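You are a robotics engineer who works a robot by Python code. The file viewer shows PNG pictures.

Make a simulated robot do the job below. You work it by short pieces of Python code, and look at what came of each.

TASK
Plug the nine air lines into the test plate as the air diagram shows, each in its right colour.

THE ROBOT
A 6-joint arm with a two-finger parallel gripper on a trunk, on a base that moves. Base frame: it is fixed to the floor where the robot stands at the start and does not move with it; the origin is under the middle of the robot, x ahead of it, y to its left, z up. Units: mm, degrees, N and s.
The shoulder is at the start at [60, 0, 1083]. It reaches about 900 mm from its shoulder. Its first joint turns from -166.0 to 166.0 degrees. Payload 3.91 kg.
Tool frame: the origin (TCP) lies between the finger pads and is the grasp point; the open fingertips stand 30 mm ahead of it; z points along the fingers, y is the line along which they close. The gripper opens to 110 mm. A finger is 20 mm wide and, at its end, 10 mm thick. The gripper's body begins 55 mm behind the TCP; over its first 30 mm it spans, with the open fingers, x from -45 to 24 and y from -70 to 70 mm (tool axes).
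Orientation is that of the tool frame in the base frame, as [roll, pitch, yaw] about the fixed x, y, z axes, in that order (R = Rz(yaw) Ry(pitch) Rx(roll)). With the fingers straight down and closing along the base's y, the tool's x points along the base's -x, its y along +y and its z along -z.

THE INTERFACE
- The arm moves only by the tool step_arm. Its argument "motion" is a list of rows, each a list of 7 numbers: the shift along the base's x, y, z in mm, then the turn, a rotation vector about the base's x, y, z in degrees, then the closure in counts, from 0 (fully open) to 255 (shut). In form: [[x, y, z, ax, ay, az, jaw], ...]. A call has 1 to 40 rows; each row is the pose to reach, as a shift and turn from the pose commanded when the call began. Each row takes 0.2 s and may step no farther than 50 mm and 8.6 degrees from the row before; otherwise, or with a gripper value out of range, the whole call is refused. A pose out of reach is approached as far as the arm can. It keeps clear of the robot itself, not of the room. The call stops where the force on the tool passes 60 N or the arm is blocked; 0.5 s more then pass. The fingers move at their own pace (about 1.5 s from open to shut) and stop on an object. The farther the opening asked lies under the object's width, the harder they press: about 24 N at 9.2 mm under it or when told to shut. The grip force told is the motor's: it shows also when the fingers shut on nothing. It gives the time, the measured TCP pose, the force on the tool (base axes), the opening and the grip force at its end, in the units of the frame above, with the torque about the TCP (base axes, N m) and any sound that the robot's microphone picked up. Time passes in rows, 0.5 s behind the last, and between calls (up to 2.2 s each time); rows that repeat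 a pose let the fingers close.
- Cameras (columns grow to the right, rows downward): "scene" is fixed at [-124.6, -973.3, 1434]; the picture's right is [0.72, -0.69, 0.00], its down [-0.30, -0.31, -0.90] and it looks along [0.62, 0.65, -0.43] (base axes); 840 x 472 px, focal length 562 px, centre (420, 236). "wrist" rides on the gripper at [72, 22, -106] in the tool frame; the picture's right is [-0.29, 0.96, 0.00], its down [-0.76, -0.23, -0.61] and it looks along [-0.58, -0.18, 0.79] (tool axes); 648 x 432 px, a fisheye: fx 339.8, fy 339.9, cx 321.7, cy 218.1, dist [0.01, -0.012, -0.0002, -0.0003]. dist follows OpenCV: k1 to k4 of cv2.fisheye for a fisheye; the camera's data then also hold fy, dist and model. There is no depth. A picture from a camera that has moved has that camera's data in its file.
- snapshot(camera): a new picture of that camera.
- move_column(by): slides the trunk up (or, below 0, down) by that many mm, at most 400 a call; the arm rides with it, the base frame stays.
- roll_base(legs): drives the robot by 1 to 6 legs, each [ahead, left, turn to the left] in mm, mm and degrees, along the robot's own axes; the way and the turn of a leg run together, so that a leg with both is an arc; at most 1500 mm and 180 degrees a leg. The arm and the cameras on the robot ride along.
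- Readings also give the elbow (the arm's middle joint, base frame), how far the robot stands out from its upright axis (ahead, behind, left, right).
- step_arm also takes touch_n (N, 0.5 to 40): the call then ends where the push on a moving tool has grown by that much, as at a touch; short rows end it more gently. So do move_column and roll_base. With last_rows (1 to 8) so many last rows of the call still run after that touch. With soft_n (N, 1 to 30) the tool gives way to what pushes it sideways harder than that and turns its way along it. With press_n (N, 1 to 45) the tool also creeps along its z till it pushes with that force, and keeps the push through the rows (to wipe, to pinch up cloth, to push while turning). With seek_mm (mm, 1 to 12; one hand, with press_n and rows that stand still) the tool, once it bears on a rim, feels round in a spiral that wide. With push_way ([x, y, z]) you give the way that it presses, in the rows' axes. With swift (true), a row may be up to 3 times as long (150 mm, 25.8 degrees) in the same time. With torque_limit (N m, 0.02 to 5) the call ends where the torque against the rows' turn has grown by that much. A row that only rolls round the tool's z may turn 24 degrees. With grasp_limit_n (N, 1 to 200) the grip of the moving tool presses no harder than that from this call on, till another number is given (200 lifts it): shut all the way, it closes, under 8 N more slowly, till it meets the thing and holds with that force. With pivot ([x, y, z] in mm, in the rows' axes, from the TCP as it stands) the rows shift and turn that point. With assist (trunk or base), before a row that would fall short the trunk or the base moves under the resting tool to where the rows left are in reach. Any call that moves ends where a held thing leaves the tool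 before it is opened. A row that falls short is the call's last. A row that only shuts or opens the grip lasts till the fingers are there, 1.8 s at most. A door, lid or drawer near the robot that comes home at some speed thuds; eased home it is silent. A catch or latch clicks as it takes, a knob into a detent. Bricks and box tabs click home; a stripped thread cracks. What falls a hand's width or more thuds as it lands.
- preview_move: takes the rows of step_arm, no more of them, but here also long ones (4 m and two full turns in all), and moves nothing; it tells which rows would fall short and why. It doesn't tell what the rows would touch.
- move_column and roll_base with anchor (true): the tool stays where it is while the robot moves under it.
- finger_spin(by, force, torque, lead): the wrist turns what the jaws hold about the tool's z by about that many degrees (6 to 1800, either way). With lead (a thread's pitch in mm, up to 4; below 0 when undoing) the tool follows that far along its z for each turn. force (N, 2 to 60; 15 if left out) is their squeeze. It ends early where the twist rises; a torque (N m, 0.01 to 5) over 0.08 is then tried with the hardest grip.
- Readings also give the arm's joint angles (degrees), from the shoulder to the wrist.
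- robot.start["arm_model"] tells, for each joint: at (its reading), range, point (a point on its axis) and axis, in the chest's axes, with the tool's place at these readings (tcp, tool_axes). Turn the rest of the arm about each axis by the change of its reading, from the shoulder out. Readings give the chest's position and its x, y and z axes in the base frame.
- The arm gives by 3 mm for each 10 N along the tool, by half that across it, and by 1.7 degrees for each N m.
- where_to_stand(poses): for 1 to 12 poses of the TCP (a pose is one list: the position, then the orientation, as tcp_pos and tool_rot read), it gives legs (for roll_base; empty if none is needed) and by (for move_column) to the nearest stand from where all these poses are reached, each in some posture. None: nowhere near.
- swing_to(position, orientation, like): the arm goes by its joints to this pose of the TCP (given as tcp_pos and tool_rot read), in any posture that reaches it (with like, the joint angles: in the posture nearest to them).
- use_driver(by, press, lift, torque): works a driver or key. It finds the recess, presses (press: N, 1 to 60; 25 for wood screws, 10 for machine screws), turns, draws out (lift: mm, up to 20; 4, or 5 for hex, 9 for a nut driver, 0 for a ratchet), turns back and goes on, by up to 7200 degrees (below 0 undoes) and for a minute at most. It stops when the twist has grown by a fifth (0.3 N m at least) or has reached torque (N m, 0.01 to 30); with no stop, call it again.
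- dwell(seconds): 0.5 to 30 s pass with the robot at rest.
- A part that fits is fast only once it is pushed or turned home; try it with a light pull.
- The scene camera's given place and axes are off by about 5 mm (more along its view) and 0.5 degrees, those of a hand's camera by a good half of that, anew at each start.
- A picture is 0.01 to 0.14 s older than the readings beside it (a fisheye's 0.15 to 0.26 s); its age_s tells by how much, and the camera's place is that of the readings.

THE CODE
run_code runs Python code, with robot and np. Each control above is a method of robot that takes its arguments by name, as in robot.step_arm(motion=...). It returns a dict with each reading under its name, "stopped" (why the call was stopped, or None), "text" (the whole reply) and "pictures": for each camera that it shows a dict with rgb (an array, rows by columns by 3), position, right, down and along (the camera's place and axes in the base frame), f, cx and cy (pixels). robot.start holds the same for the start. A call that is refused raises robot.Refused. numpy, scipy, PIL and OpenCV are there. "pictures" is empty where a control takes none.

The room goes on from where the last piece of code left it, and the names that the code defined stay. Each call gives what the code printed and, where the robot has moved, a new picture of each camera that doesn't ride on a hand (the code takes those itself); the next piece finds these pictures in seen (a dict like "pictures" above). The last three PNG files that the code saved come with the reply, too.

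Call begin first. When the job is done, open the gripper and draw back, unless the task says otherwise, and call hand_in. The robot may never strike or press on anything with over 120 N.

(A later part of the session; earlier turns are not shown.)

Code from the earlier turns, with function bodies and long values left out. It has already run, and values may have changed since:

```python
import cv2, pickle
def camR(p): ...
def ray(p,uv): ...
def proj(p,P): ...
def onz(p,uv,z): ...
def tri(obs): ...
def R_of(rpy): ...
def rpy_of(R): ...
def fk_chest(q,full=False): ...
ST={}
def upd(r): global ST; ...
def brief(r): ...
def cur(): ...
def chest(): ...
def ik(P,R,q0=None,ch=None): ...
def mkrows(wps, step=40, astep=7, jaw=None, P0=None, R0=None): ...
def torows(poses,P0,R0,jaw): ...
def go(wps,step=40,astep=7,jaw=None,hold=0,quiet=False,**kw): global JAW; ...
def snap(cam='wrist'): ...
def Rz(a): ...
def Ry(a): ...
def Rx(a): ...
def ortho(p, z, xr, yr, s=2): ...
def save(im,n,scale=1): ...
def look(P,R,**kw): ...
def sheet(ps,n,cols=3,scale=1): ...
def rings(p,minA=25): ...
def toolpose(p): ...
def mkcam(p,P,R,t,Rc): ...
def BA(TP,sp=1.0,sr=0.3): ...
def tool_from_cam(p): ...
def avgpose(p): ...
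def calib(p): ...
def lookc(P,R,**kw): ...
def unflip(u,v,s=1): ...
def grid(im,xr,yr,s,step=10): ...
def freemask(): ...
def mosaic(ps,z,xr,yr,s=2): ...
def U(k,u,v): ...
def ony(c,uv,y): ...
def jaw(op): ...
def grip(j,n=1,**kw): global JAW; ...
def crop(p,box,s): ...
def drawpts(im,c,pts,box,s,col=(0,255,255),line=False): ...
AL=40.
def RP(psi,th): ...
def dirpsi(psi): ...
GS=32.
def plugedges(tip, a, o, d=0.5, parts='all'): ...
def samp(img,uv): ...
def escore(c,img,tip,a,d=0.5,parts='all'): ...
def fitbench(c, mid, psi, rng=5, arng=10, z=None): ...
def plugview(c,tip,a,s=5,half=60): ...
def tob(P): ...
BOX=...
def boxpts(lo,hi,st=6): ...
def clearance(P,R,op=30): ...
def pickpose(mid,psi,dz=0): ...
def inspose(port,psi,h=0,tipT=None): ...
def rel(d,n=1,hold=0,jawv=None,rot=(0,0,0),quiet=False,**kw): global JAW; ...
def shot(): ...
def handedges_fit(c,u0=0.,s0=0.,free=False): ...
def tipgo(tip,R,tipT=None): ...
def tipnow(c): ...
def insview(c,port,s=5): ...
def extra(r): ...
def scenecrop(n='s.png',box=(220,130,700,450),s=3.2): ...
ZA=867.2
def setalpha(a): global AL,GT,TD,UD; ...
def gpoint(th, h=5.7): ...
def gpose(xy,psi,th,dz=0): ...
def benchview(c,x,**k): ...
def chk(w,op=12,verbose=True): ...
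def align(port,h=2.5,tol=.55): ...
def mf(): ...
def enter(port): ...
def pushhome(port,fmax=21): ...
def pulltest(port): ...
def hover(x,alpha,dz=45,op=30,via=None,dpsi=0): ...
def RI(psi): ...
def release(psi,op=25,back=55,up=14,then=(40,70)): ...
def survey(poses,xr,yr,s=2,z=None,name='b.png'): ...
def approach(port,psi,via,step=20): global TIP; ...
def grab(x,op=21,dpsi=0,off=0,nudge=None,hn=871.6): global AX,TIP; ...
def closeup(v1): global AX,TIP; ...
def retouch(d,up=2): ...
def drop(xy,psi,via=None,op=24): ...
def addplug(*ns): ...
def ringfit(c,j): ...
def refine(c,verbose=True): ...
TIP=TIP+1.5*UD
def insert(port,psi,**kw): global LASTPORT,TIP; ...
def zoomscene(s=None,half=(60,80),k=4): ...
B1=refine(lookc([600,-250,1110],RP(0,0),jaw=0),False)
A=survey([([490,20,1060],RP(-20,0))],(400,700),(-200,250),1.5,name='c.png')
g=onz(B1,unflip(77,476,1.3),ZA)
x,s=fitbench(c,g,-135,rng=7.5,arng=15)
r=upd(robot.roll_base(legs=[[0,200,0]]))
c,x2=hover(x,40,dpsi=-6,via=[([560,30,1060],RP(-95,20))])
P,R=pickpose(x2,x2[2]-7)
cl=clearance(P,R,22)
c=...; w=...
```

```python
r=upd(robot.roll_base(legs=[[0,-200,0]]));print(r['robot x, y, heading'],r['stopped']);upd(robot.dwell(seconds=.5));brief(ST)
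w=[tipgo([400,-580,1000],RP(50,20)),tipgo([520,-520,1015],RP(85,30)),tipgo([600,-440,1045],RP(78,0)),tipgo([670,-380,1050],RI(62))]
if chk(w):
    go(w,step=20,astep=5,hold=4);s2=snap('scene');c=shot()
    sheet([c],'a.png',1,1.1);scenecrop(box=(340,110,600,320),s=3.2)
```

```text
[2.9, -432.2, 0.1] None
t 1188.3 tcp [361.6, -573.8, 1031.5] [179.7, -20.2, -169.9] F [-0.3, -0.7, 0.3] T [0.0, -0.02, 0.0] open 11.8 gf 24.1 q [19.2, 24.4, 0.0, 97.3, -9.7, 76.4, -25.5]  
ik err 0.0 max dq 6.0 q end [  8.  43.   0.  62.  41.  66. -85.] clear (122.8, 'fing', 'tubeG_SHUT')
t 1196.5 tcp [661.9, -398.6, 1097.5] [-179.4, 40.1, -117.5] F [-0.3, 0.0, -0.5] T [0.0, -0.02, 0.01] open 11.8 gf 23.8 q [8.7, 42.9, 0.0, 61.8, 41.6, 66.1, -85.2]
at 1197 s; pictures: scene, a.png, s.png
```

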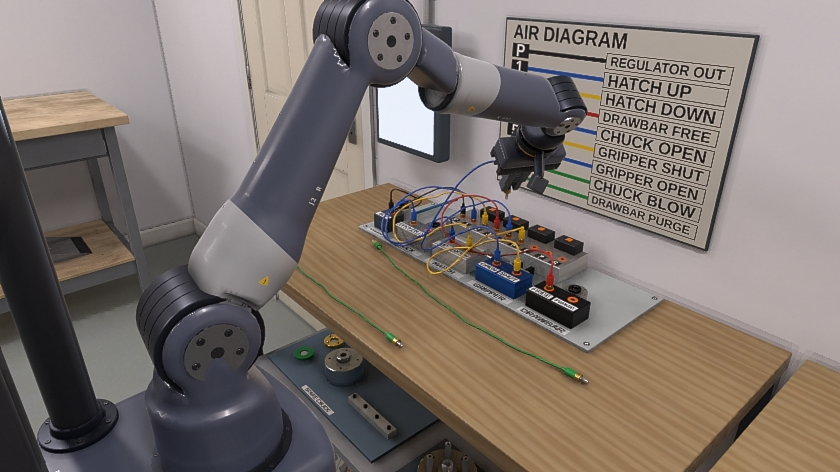

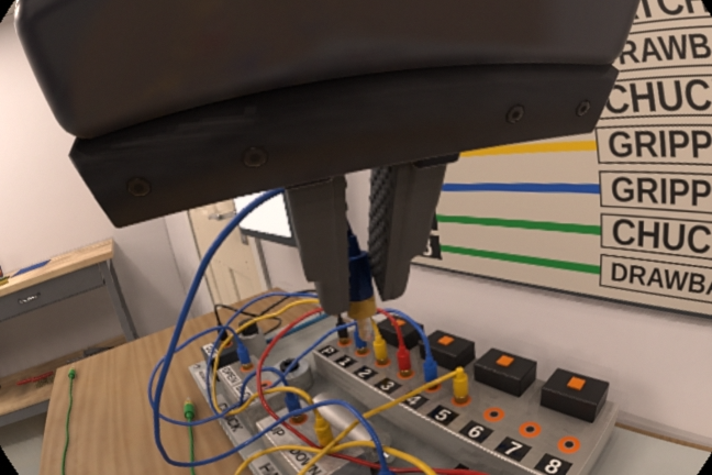

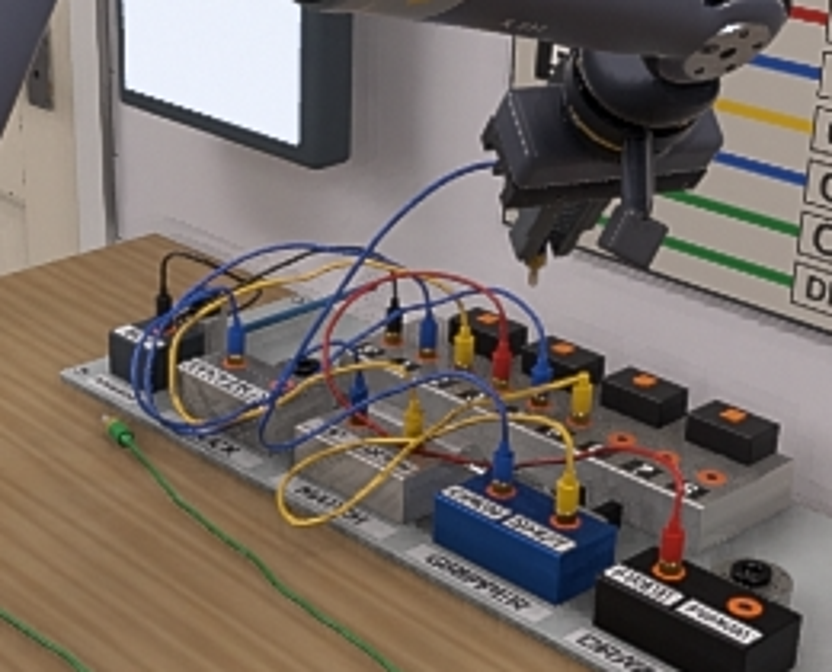

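```python
TIP[1]=.6
c=approach('6',67,[tipgo([765,-372,1000],RI(65)),tipgo([787,-371,960],RI(67))],step=15)
sheet([c],'b.png',1,1.1)
insert('6',67,op=23,back=26,up=30,then=(25,85))
w=[([640,-450,1130],RP(25,-15))]
if chk(w,30): go(w,quiet=True)
B1=refine(lookc([690,-380,1110],RP(0,-5),jaw=0),False)
B2=refine(lookc([630,-170,1100],RP(-15,-5),jaw=0),False)
sheet([B2,B1],'c.png',2,1.4)
```

```text
ik err 0.0 max dq 9.0 q end [  7.  76.   0.  21.  40.  74. -82.] clear (16.1, 'cam', 'tubeD_FREE')
rings ['6', '7', '8'] dpose [-0.59 -0.74  0.51  0.02  0.   -0.01] res 0.15
over 6 [ 0.53 -1.37 13.73] hand [ 0.48  0.57  0.    0.   -0.84] 5.4218541315792175 F [-0.24 -0.23  0.14]
aligned [0.13 0.4  3.01] F [0.1, 0.4, 0.2]
t 1206.6 tcp [783.2, -389.6, 947.4] [179.9, 40.0, -113.2] F [1.5, -1.2, -1.8] T [-0.05, -0.06, 0.0] open 11.8 gf 23.9 q [6.6, 77.1, 0.0, 22.7, 40.5, 71.7, -83.5] STOP stopped in row 13: the force on the tool changed by as much as was asked; the commanded pose now lies on the row's line, as far along as the tool got
entered [ 0.56  0.33 -5.08] [ 1.17 -0.68 -3.01]
   [  0.47   0.24 -12.68] [ 0.27 -1.2  11.44] ['heard: snap']
pushed [  0.56   0.34 -12.68] [-1.98 -0.16 13.56] snap
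pull [  0.2    0.21 -12.58] [ 2.96 -0.33 -4.5 ]
t 1220.8 tcp [783.7, -389.1, 941.1] [179.7, 39.6, -113.4] F [0.9, 1.2, -1.0] T [-0.02, -0.01, -0.01] open 23.0 gf 0.0 q [6.5, 77.7, 0.0, 22.6, 40.2, 71.5, -83.5]  
ik err 0.0 max dq 8.0 q end [  4.  38.   0.  58.   8.  72. -31.] clear (60.8, 'body', 'board')
at 1234 s; pictures: scene, b.png, a.png, c.png
```

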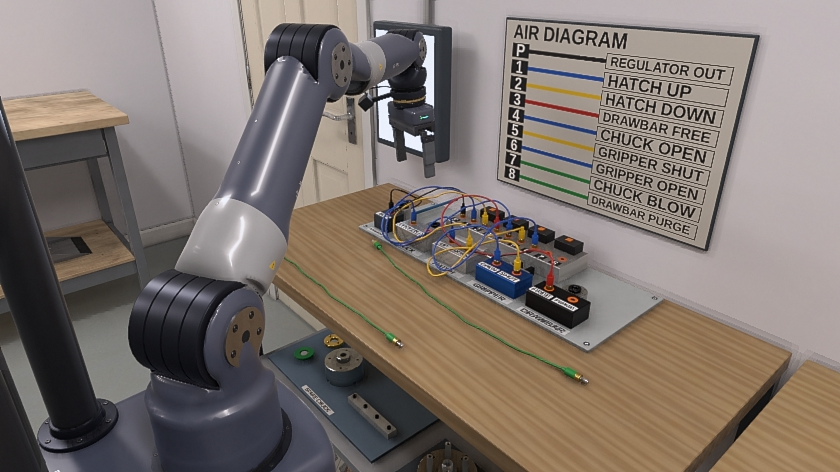

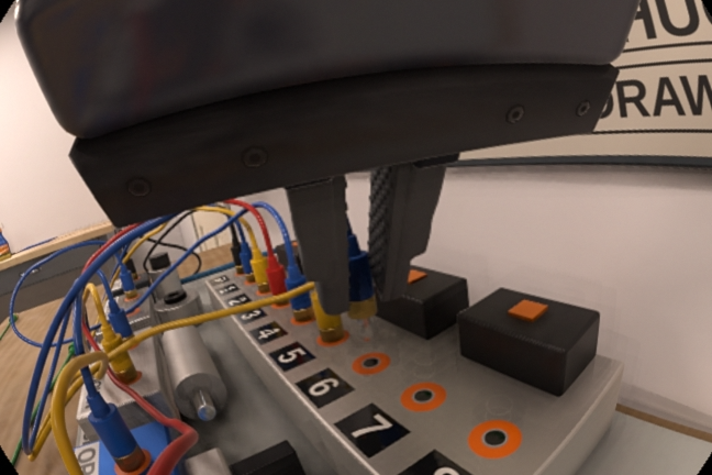

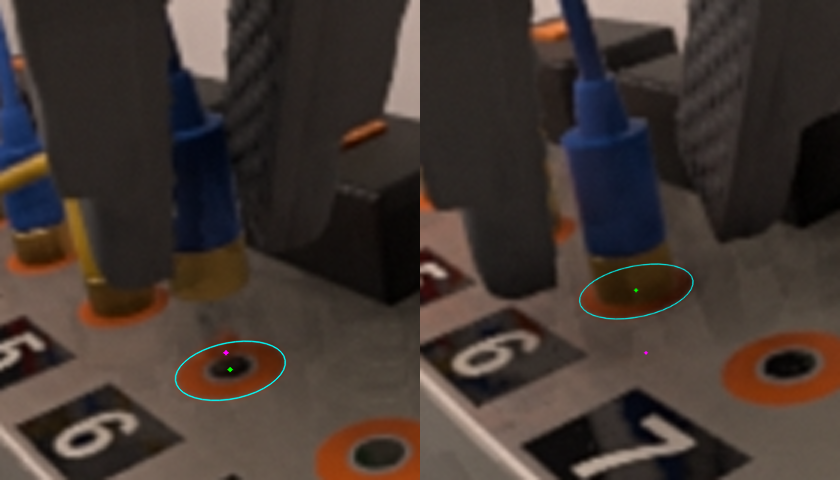

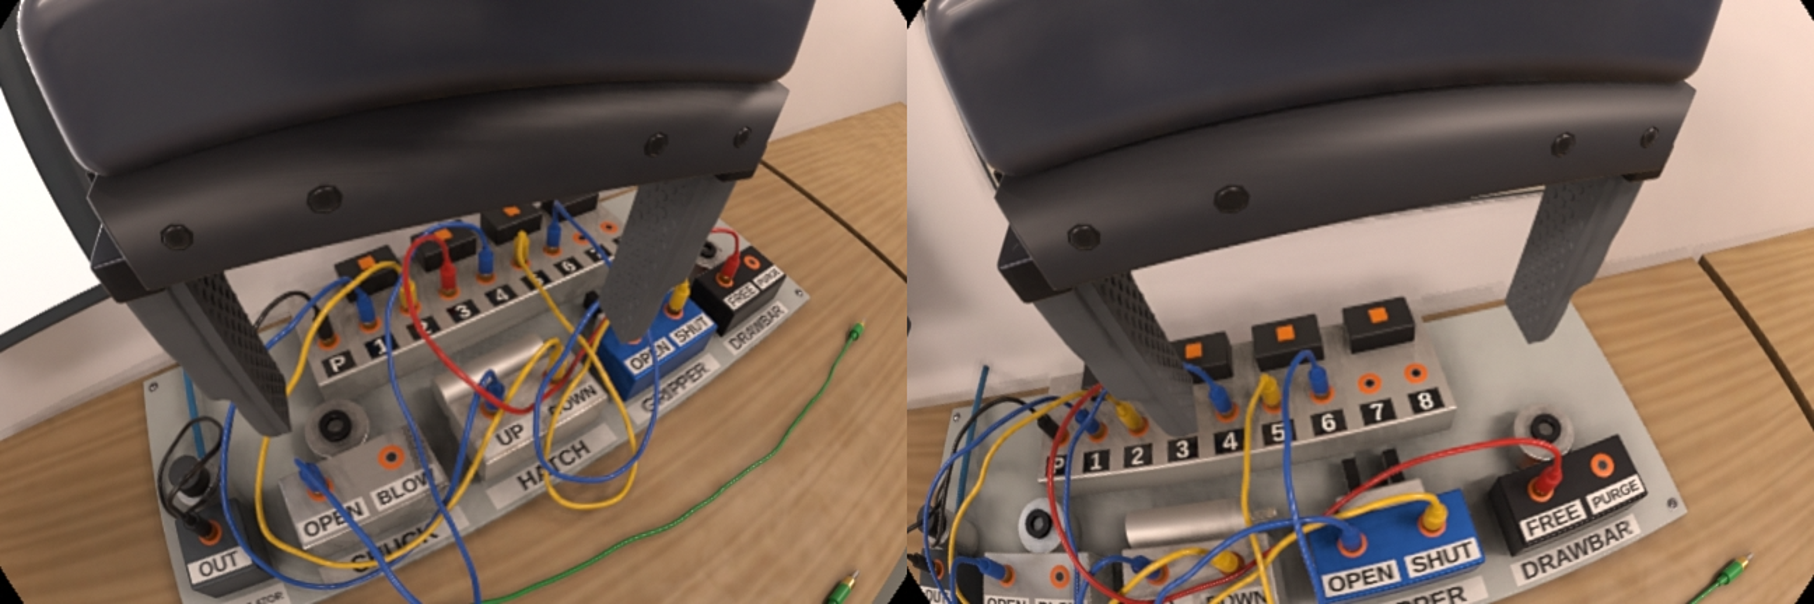

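```python
go([([480,-330,1110],RP(0,0))],hold=2,quiet=True)
r=upd(robot.roll_base(legs=[[0,200,0]]));print(r['robot x, y, heading'],r['stopped']);upd(robot.dwell(seconds=.5))
A=survey([([500,-90,1060],RP(0,0)),([480,-330,1080],RP(0,0))],(380,720),(-560,120),2,name='c.png')
x,s=fitbench(A[0],(588,-70),-98,rng=9,arng=15);print(x,s)
save(benchview(A[0],x),'a.png',.7)
print('belly',tri([(A[0],proj(A[0],[600,-190,ZA])),(A[1],proj(A[1],[600,-190,ZA]))]))
sheet(A,'b.png',2,1.3)
for a in(45,50,55):
    setalpha(a)
    for dp in(0,-12):
        P,R=pickpose(x,x[2]+dp);print(a,dp,clearance(P,R,22))
    for psi in(25,35):
        P,R=inspose('C_BLOW',psi,-12.5);print('   ',psi,clearance(P,R,23),ik(P,R,[0,50,0,80,70,25,-90])[0].round())
```

```text
[0.2, -232.2, 0.3] None
[ 598.34  -71.32 -111.69] 4.54380322853762
belly (array([ 600. , -190. ,  867.2]), array([0., 0.]))
45 0 [(19.2, 'fing', 'bench'), (19.6, 'body', 'front'), (24.7, 'fing', 'plate')]
45 -12 [(19.2, 'fing', 'bench'), (29.8, 'fing', 'plate'), (36.9, 'body', 'bench')]
    25 [(21.8, 'body', 'tubeH_UP'), (23.1, 'fing', 'front'), (30.7, 'fing', 'plugH_UP')] [ -1.  50.   0.  85.  80.  17. -97.]
    35 [(13.9, 'body', 'tubeH_UP'), (23.1, 'fing', 'front'), (24.1, 'fing', 'plugH_UP')] [  2.  51.   0.  81.  72.  27. -98.]
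50 0 [(20.7, 'body', 'front'), (20.7, 'fing', 'bench'), (25.5, 'fing', 'plate')]
50 -12 [(20.7, 'fing', 'bench'), (30.3, 'fing', 'plate'), (37.9, 'body', 'front')]
    25 [(21.3, 'fing', 'front'), (22.4, 'body', 'tubeH_UP'), (30.7, 'fing', 'plugH_UP')] [  -0.   50.    0.   87.  104.   19. -122.]
    35 [(13.6, 'body', 'tubeH_UP'), (21.3, 'fing', 'front'), (23.4, 'fing', 'plugH_UP')] [   3.   52.    0.   84.   88.   28. -114.]
55 0 [(22.0, 'fing', 'bench'), (22.2, 'body', 'front'), (26.2, 'fing', 'plate')]
55 -12 [(22.0, 'fing', 'bench'), (30.8, 'fing', 'plate'), (38.7, 'fing', 'front')]
    25 [(19.6, 'fing', 'front'), (23.1, 'body', 'tubeH_UP'), (30.8, 'fing', 'plugH_UP')] [   0.   51.    0.   89.  121.   24. -139.]
    35 [(13.8, 'body', 'tubeH_UP'), (19.6, 'fing', 'front'), (23.0, 'fing', 'plugH_UP')] [   4.   53.    0.   85.  101.   32. -128.]
at 1243 s; pictures: scene, c.png, a.png, b.png
```

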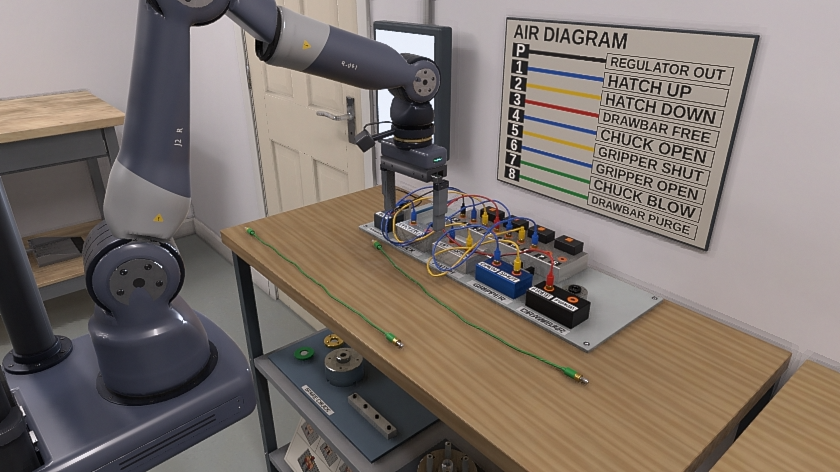

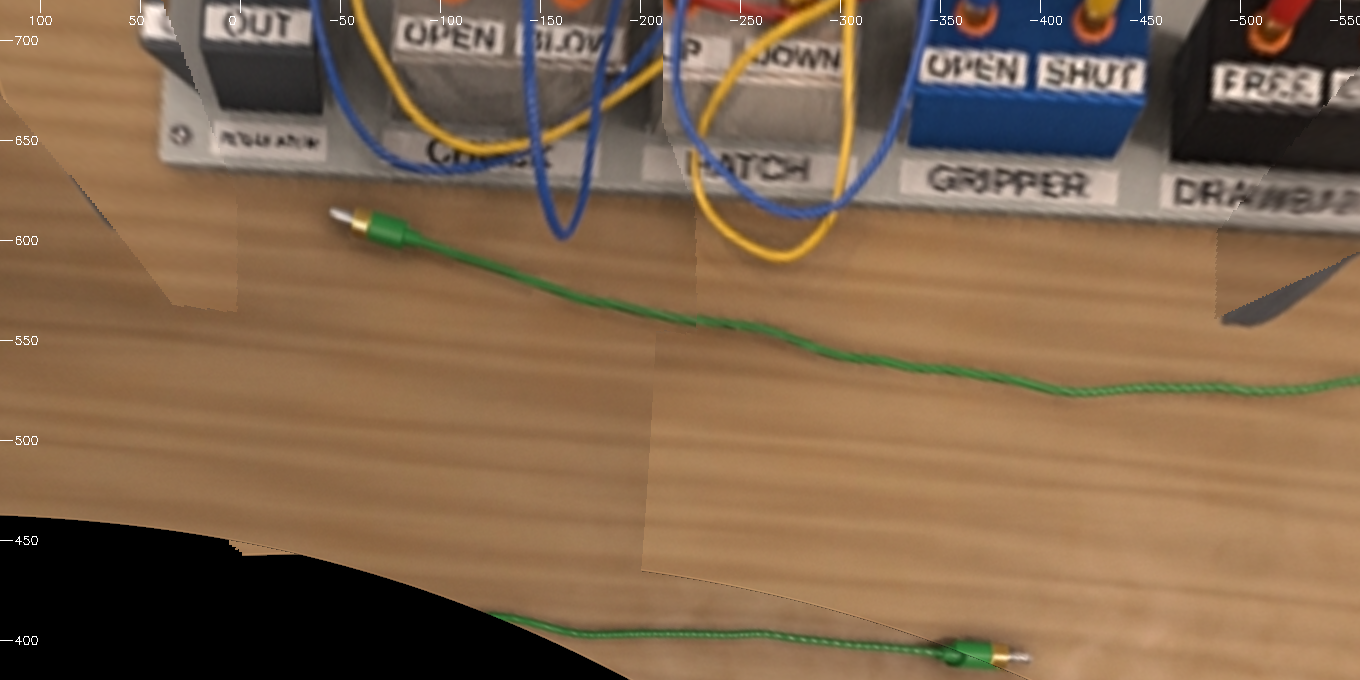

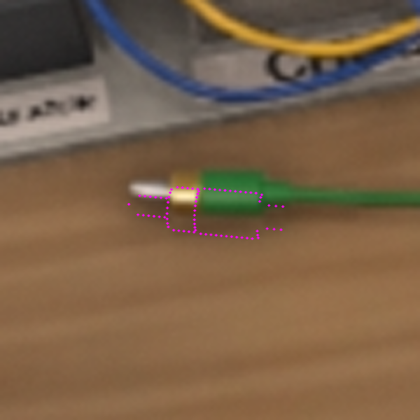

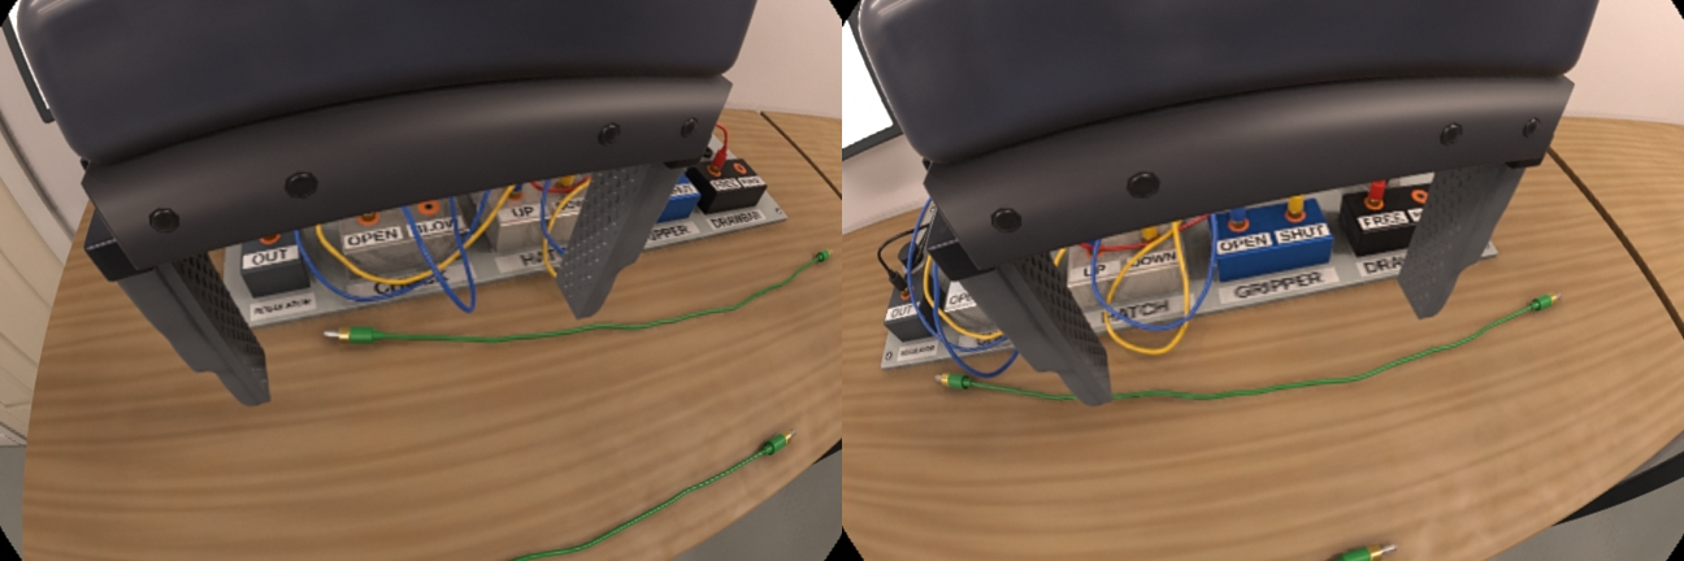

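```python
import inspect
x,s=fitbench(A[0],(605,-73),-107);print(x,s)
save(benchview(A[0],x),'a.png')
print(cur(),AL,TIP,GS)
print(BOX.keys())
```

```text
[ 604.89  -73.67 -110.26] 5.000348413142297
(array([ 479.7, -328.6, 1080.9]), array([[-1.  , -0.01,  0.  ],
       [-0.01,  1.  ,  0.  ],
       [-0.  ,  0.  , -1.  ]])) 55.0 [14.6   0.6  50.45] 32.0
dict_keys(['bench', 'plate', 'wall', 'manifold', 'valves', 'front', 'mocks', 'knob', 'board', 'monitor', 'plugP', 'plug1', 'plug2', 'plug3', 'plug4', 'plugOUT', 'plugH_UP', 'plugH_DOWN', 'plugD_FREE', 'plugC_OPEN', 'plugG_SHUT', 'tubeG_SHUT', 'tubeD_FREE', 'tubeH_UP', 'tubeH_DOWN', 'tubeOUT', 'tubeC_OPEN', 'plug5', 'plugG_OPEN', 'plug6'])
at 1243 s; pictures: a.png
```

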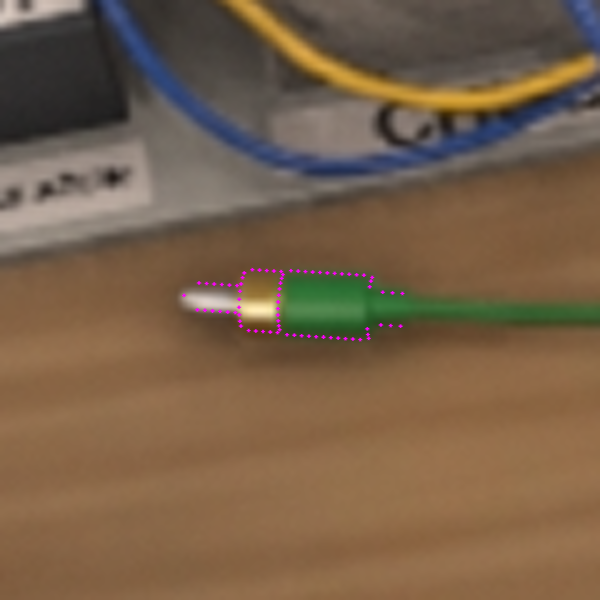

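```python
c=shot();save(c['rgb'],'a.png',1.6)
sc=robot.snapshot(camera='scene')['pictures']['scene'];save(sc['rgb'],'b.png',1.6)
for al in (40,45,50):
    setalpha(al)
    for dp in (0,-8,-12):
        P,R=pickpose(x,x[2]+dp,0);q,e=ik(P,R);print(al,dp,clearance(P,R,21),q.round(0),round(e,1))
print(ST['joint angles'])
```

```text
40 0 [(10.4, 'body', 'front'), (17.6, 'fing', 'bench'), (18.6, 'fing', 'plate')] [ 1. 58.  0. 82. 74. 49. 53.] 0.0
40 -8 [(17.6, 'fing', 'bench'), (21.5, 'fing', 'plate'), (22.6, 'body', 'front')] [-0. 56.  0. 87. 83. 43. 50.] 0.0
40 -12 [(17.6, 'fing', 'bench'), (23.2, 'fing', 'plate'), (28.6, 'body', 'front')] [-1. 56.  0. 89. 88. 40. 49.] 0.0
45 0 [(11.1, 'body', 'front'), (19.2, 'fing', 'bench'), (19.7, 'fing', 'plate')] [-1. 57.  0. 81. 67. 46. 60.] 0.0
45 -8 [(19.2, 'fing', 'bench'), (22.4, 'fing', 'plate'), (23.4, 'body', 'front')] [-2. 55.  0. 86. 75. 39. 59.] 0.0
45 -12 [(19.2, 'fing', 'bench'), (24.0, 'fing', 'plate'), (29.4, 'body', 'front')] [-3. 54.  0. 88. 79. 36. 58.] 0.0
50 0 [(12.2, 'body', 'front'), (20.7, 'fing', 'bench'), (20.8, 'fing', 'plate')] [-2. 56.  0. 80. 59. 44. 68.] 0.0
50 -8 [(20.7, 'fing', 'bench'), (23.3, 'fing', 'plate'), (24.5, 'body', 'front')] [-3. 54.  0. 85. 65. 37. 69.] 0.0
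50 -12 [(20.7, 'fing', 'bench'), (24.8, 'fing', 'plate'), (30.3, 'body', 'front')] [-4. 53.  0. 86. 68. 34. 69.] 0.0
[13.4, 24.5, 0.0, 84.9, 0.3, 70.5, -13.6]
at 1243 s; pictures: scene, a.png, b.png
```

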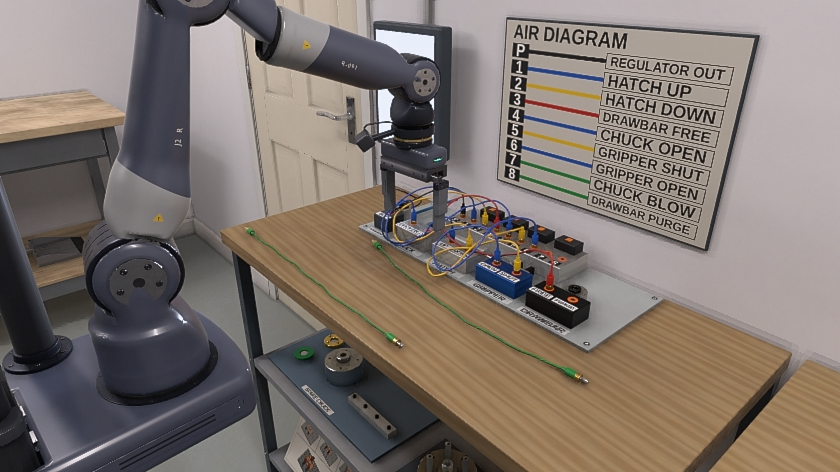

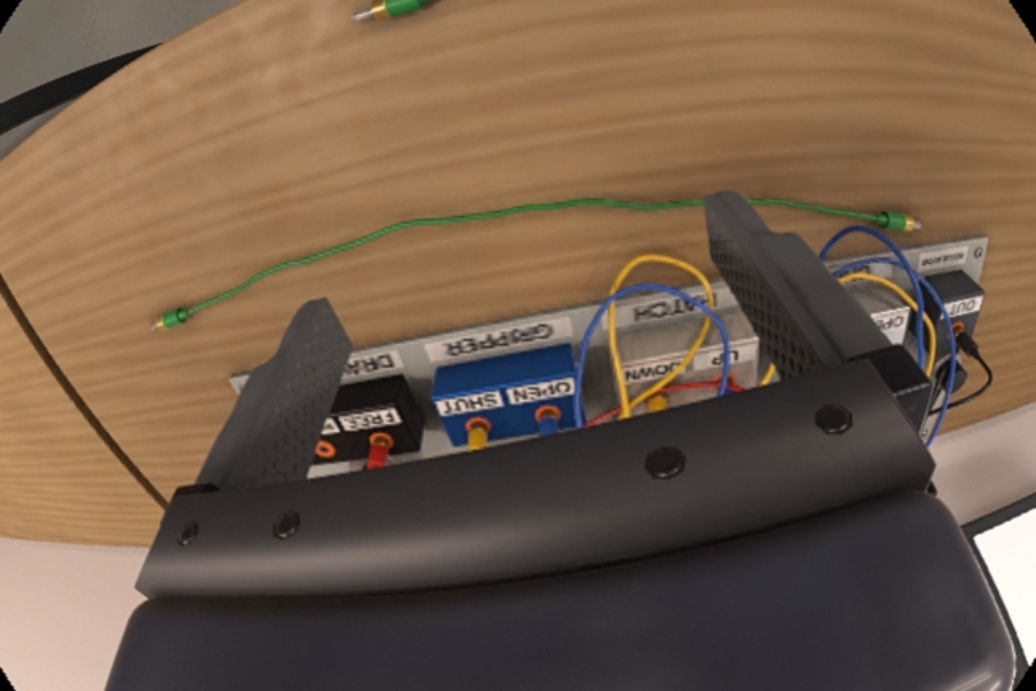

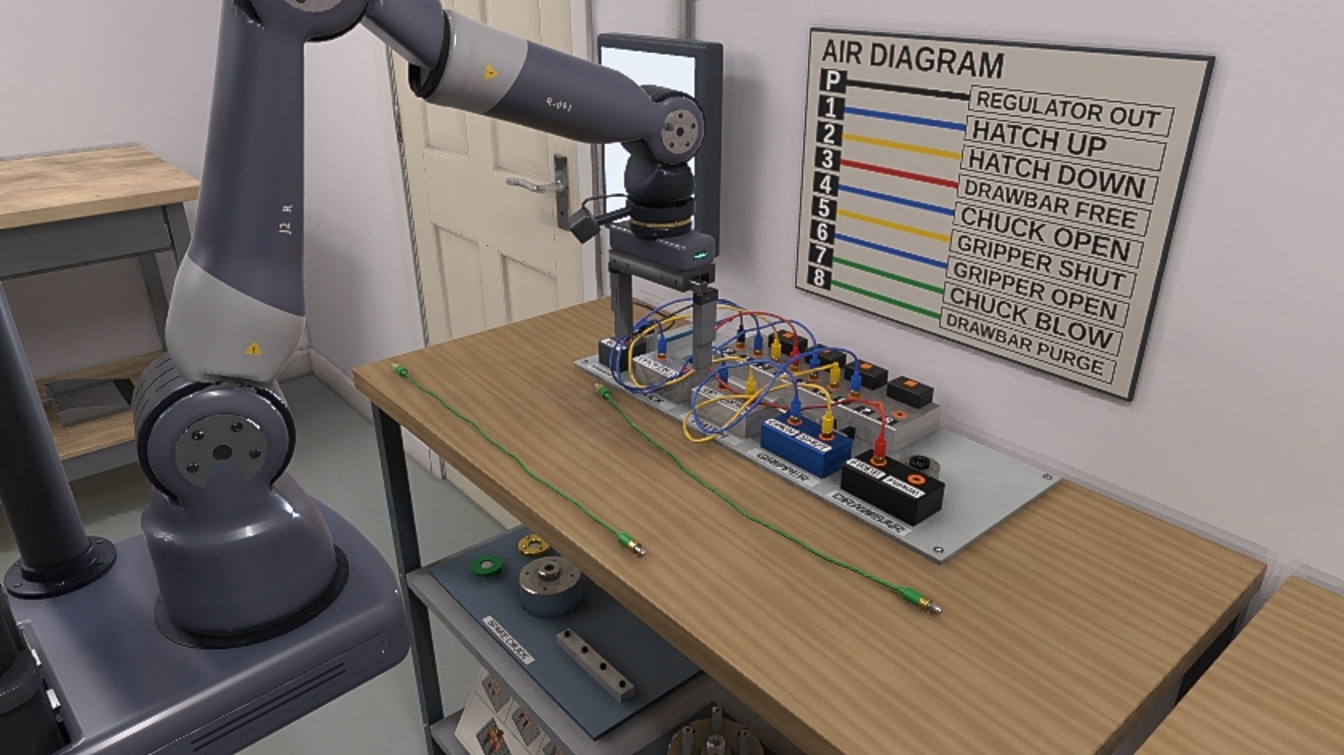

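```python
c,x2=hover(x,45,dpsi=-8,via=[([520,-100,1080],RP(-55,15))])
save(np.hstack([cv2.resize(c['rgb'],(900,600)),benchview(c,x2)]),'a.png')
```

```text
ik err 0.0 max dq 8.0 q end [-2. 49.  0. 87. 69. 41. 67.] clear (39.9, 'fing', 'front')
hover fit [ 606.08  -72.99 -107.53] 6.5845055999447535
at 1250 s; pictures: scene, a.png
```

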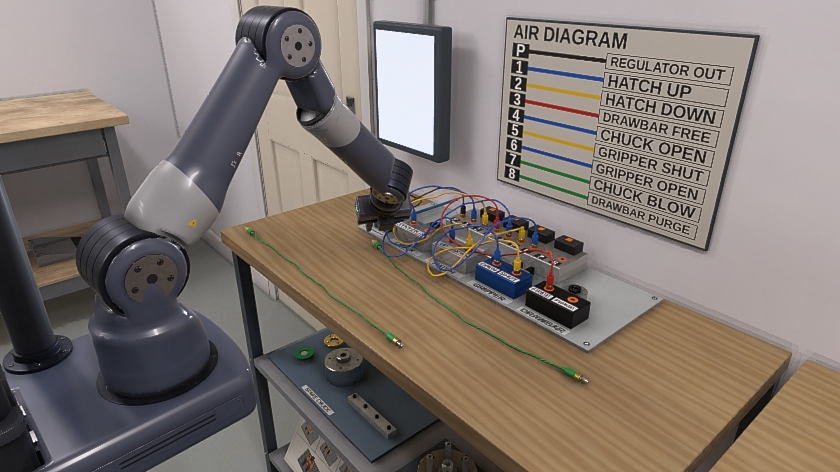

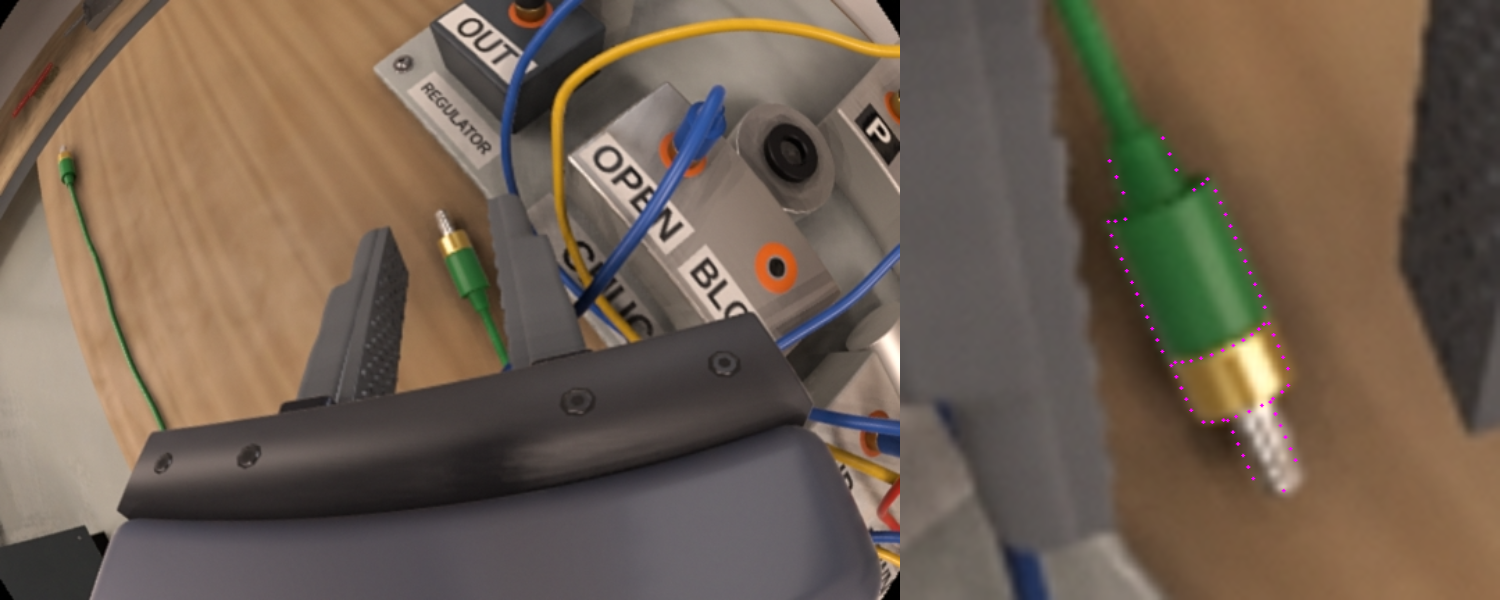

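```python
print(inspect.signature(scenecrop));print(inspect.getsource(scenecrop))
v=scenecrop(box=(330,150,530,300),s=6)
print(type(v), mf())
if v is not None: save(v,'a.png')
```

```text
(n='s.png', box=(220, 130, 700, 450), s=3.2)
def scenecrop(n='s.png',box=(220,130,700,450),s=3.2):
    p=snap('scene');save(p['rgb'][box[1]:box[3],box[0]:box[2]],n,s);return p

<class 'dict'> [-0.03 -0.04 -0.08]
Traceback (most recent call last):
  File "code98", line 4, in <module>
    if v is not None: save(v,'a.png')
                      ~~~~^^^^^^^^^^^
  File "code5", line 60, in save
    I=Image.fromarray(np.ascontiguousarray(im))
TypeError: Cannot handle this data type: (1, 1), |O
at 1250 s; pictures: s.png
```

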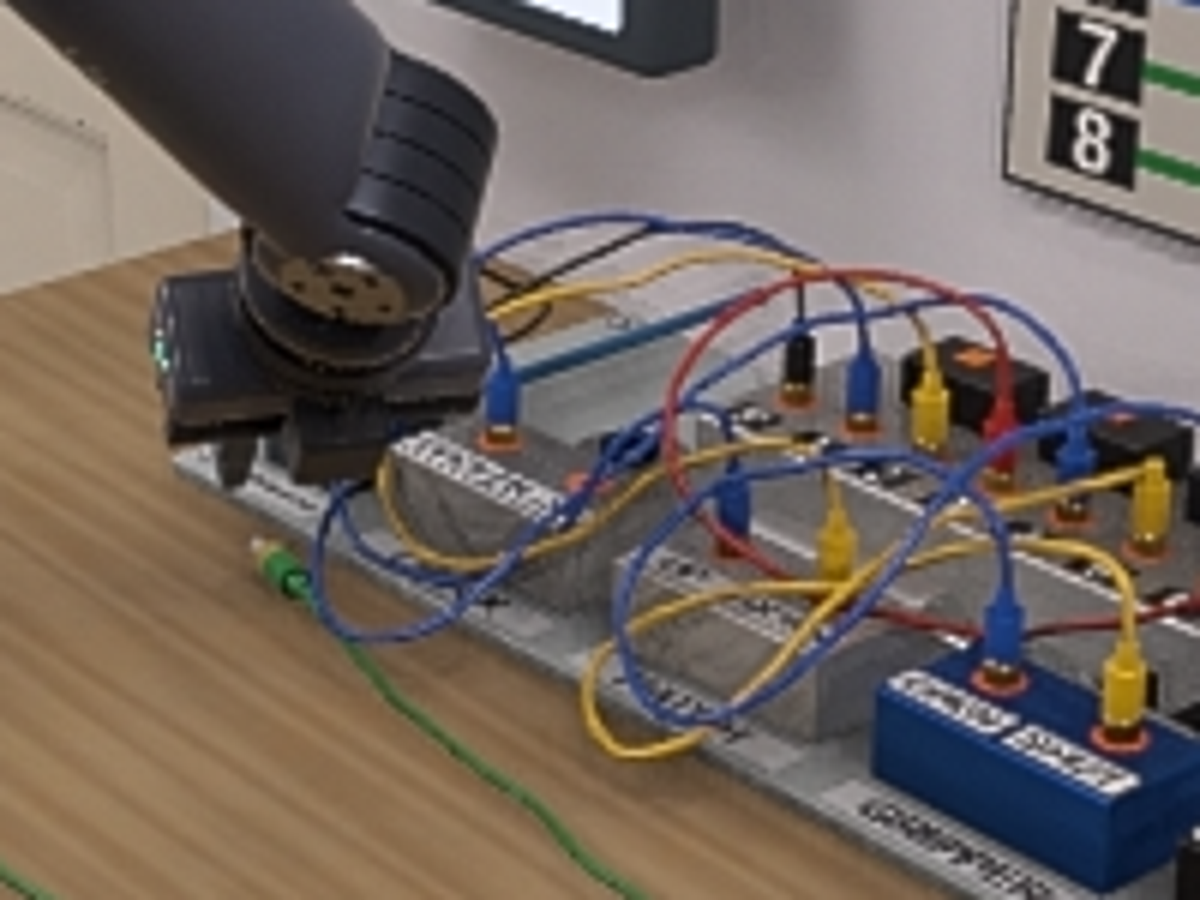

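```python
setalpha(48)
P,R=pickpose(x2,x2[2]-10,14);print(clearance(P-[0,0,14],R,21))
r=go([(P+[0,0,25],R),(P,R)],step=8,jaw=jaw(22),hold=3,touch_n=3)
c=refine(shot(),False);x3,s=fitbench(c,x2,x2[2],rng=1.5,arng=0);print(x3,s,mf())
save(np.hstack([cv2.resize(c['rgb'],(900,600)),benchview(c,x3)]),'a.png')
scenecrop(box=(330,150,530,300),s=5);
```

```text
[(20.1, 'fing', 'bench'), (21.9, 'body', 'front'), (21.9, 'fing', 'plate')]
t 1251.7 tcp [599.3, -86.4, 904.1] [-179.7, -42.1, 61.9] F [0.2, 0.8, -0.1] T [0.0, 0.0, 0.01] open 21.7 gf 0.1 q [-2.6, 52.8, 0.0, 84.9, 66.9, 39.0, 67.4]  
[ 608.82  -74.2  -109.91] 6.028679712384938 [ 0.22 -0.36  0.43]
at 1252 s; pictures: scene, a.png, s.png
```

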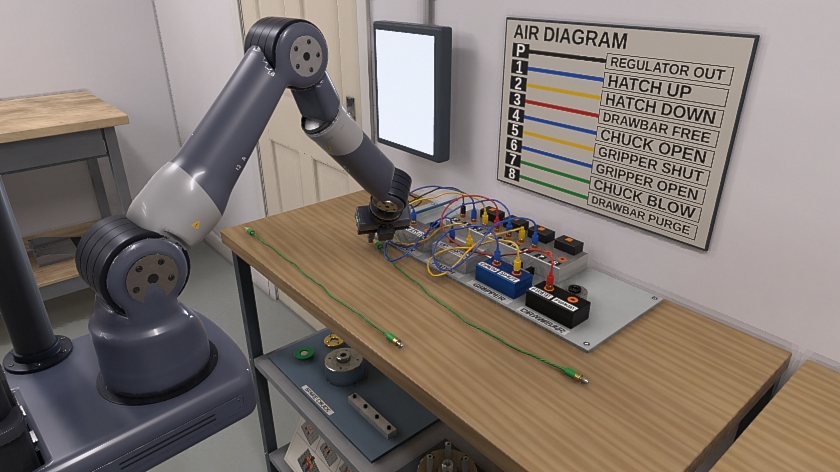

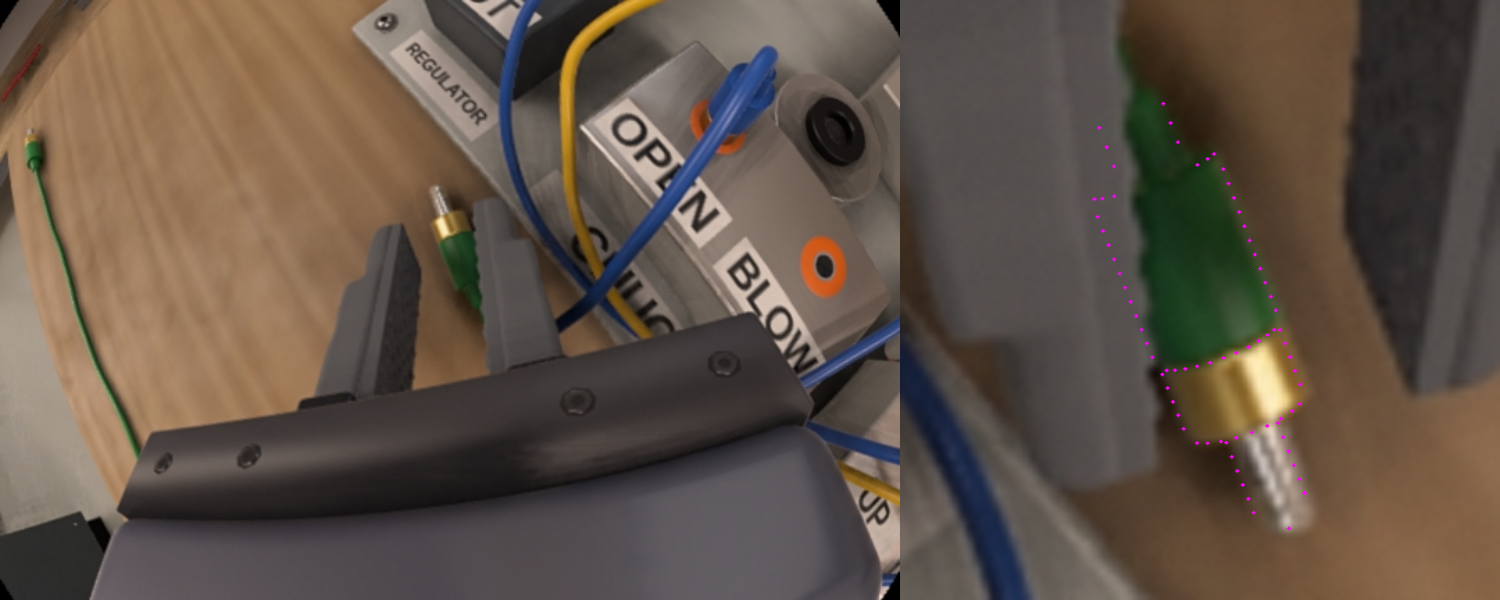

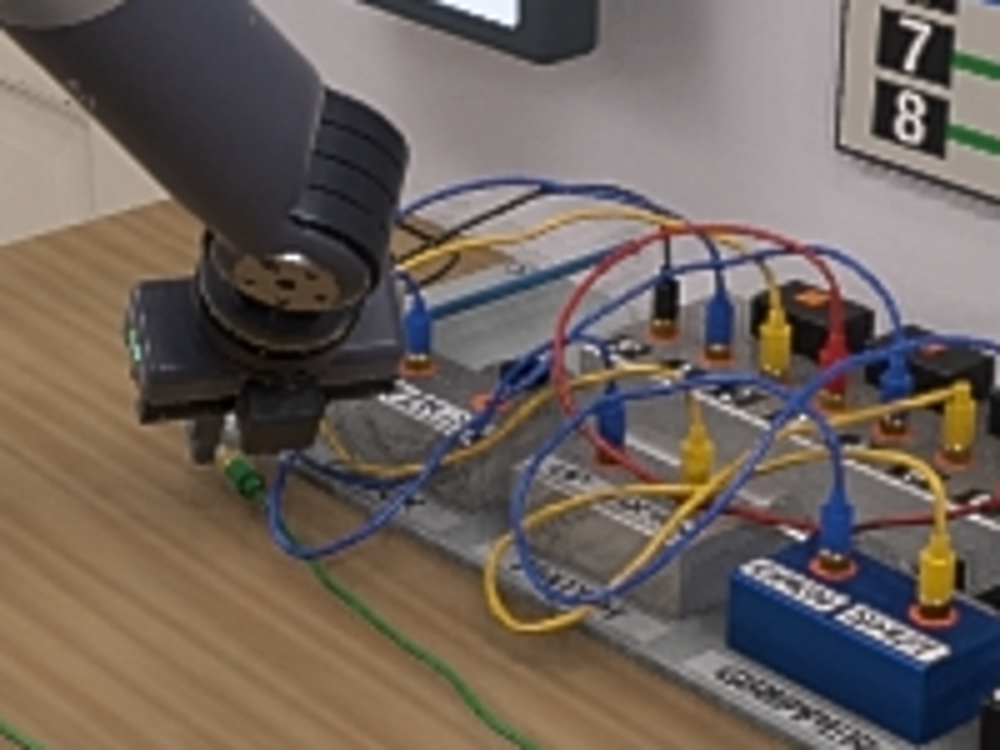

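```python
c=grab(x3,op=23,dpsi=-7)
print(TIP,mf())
```

```text
clear [(18.5, 'body', 'front'), (19.4, 'fing', 'plate'), (20.1, 'fing', 'bench')]
touch at [607.4  -74.96 866.51] [ 0.41 -0.01  0.05] True
t 1259.8 tcp [601.2, -86.8, 889.9] [179.7, -41.8, 63.5] F [-0.2, -0.1, -0.7] T [-0.04, 0.0, 0.02] open 11.6 gf 24.2 q [-2.4, 55.0, 0.0, 83.9, 67.4, 38.9, 65.2]  
in hand [-0.48  0.17  0.    0.    2.41] 7.164423425625058 open 11.6
[17.68  0.5  47.25] [ 0.04 -0.02  0.18]
at 1262 s; pictures: scene, a.png
```

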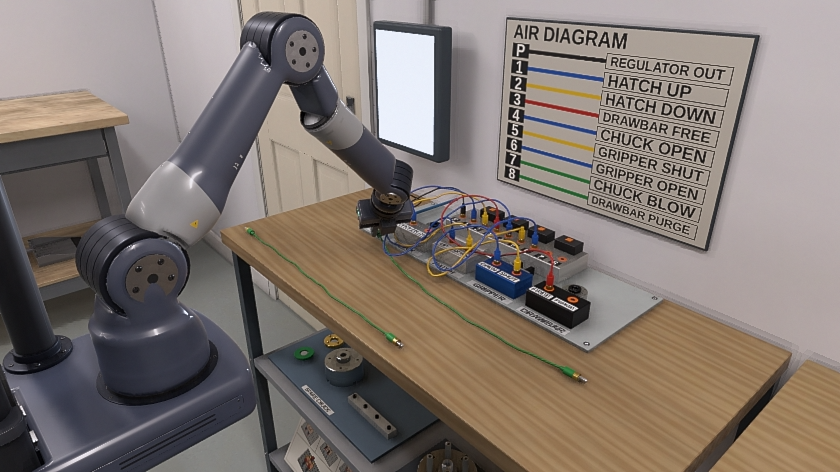

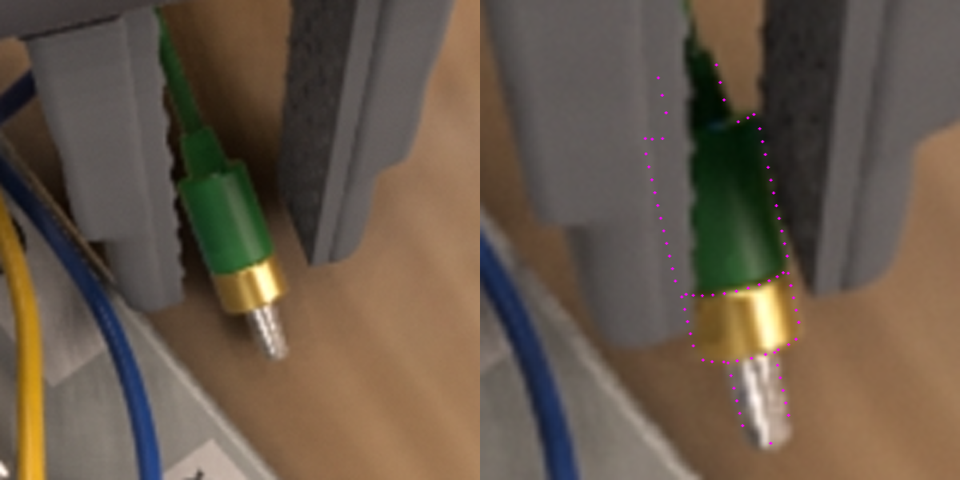

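```python
P,R=cur();t0=P+R@TIP;print(t0)
w=[tipgo([580,-25,890],RP(-110,42)),tipgo([470,-45,890],RP(-85,42)),tipgo([440,-80,920],RP(-65,42))]
print(chk(w))
go(w,step=18,astep=5,hold=2)
save(shot()['rgb'],'a.png',1.3)
scenecrop(box=(250,150,650,420),s=3);
```

```text
[622.2  -49.55 895.86]
ik err 0.0 max dq 4.0 q end [ 2. 46.  0. 89. 39. 72. 41.] clear (42.2, 'body', 'front')
True
t 1266.2 tcp [455.7, -119.3, 945.6] [-179.6, -42.1, 114.7] F [0.3, 0.0, -0.1] T [0.02, 0.02, 0.02] open 11.6 gf 24.1 q [1.8, 45.8, 0.0, 89.4, 39.0, 71.8, 41.8]
at 1267 s; pictures: scene, a.png, s.png
```

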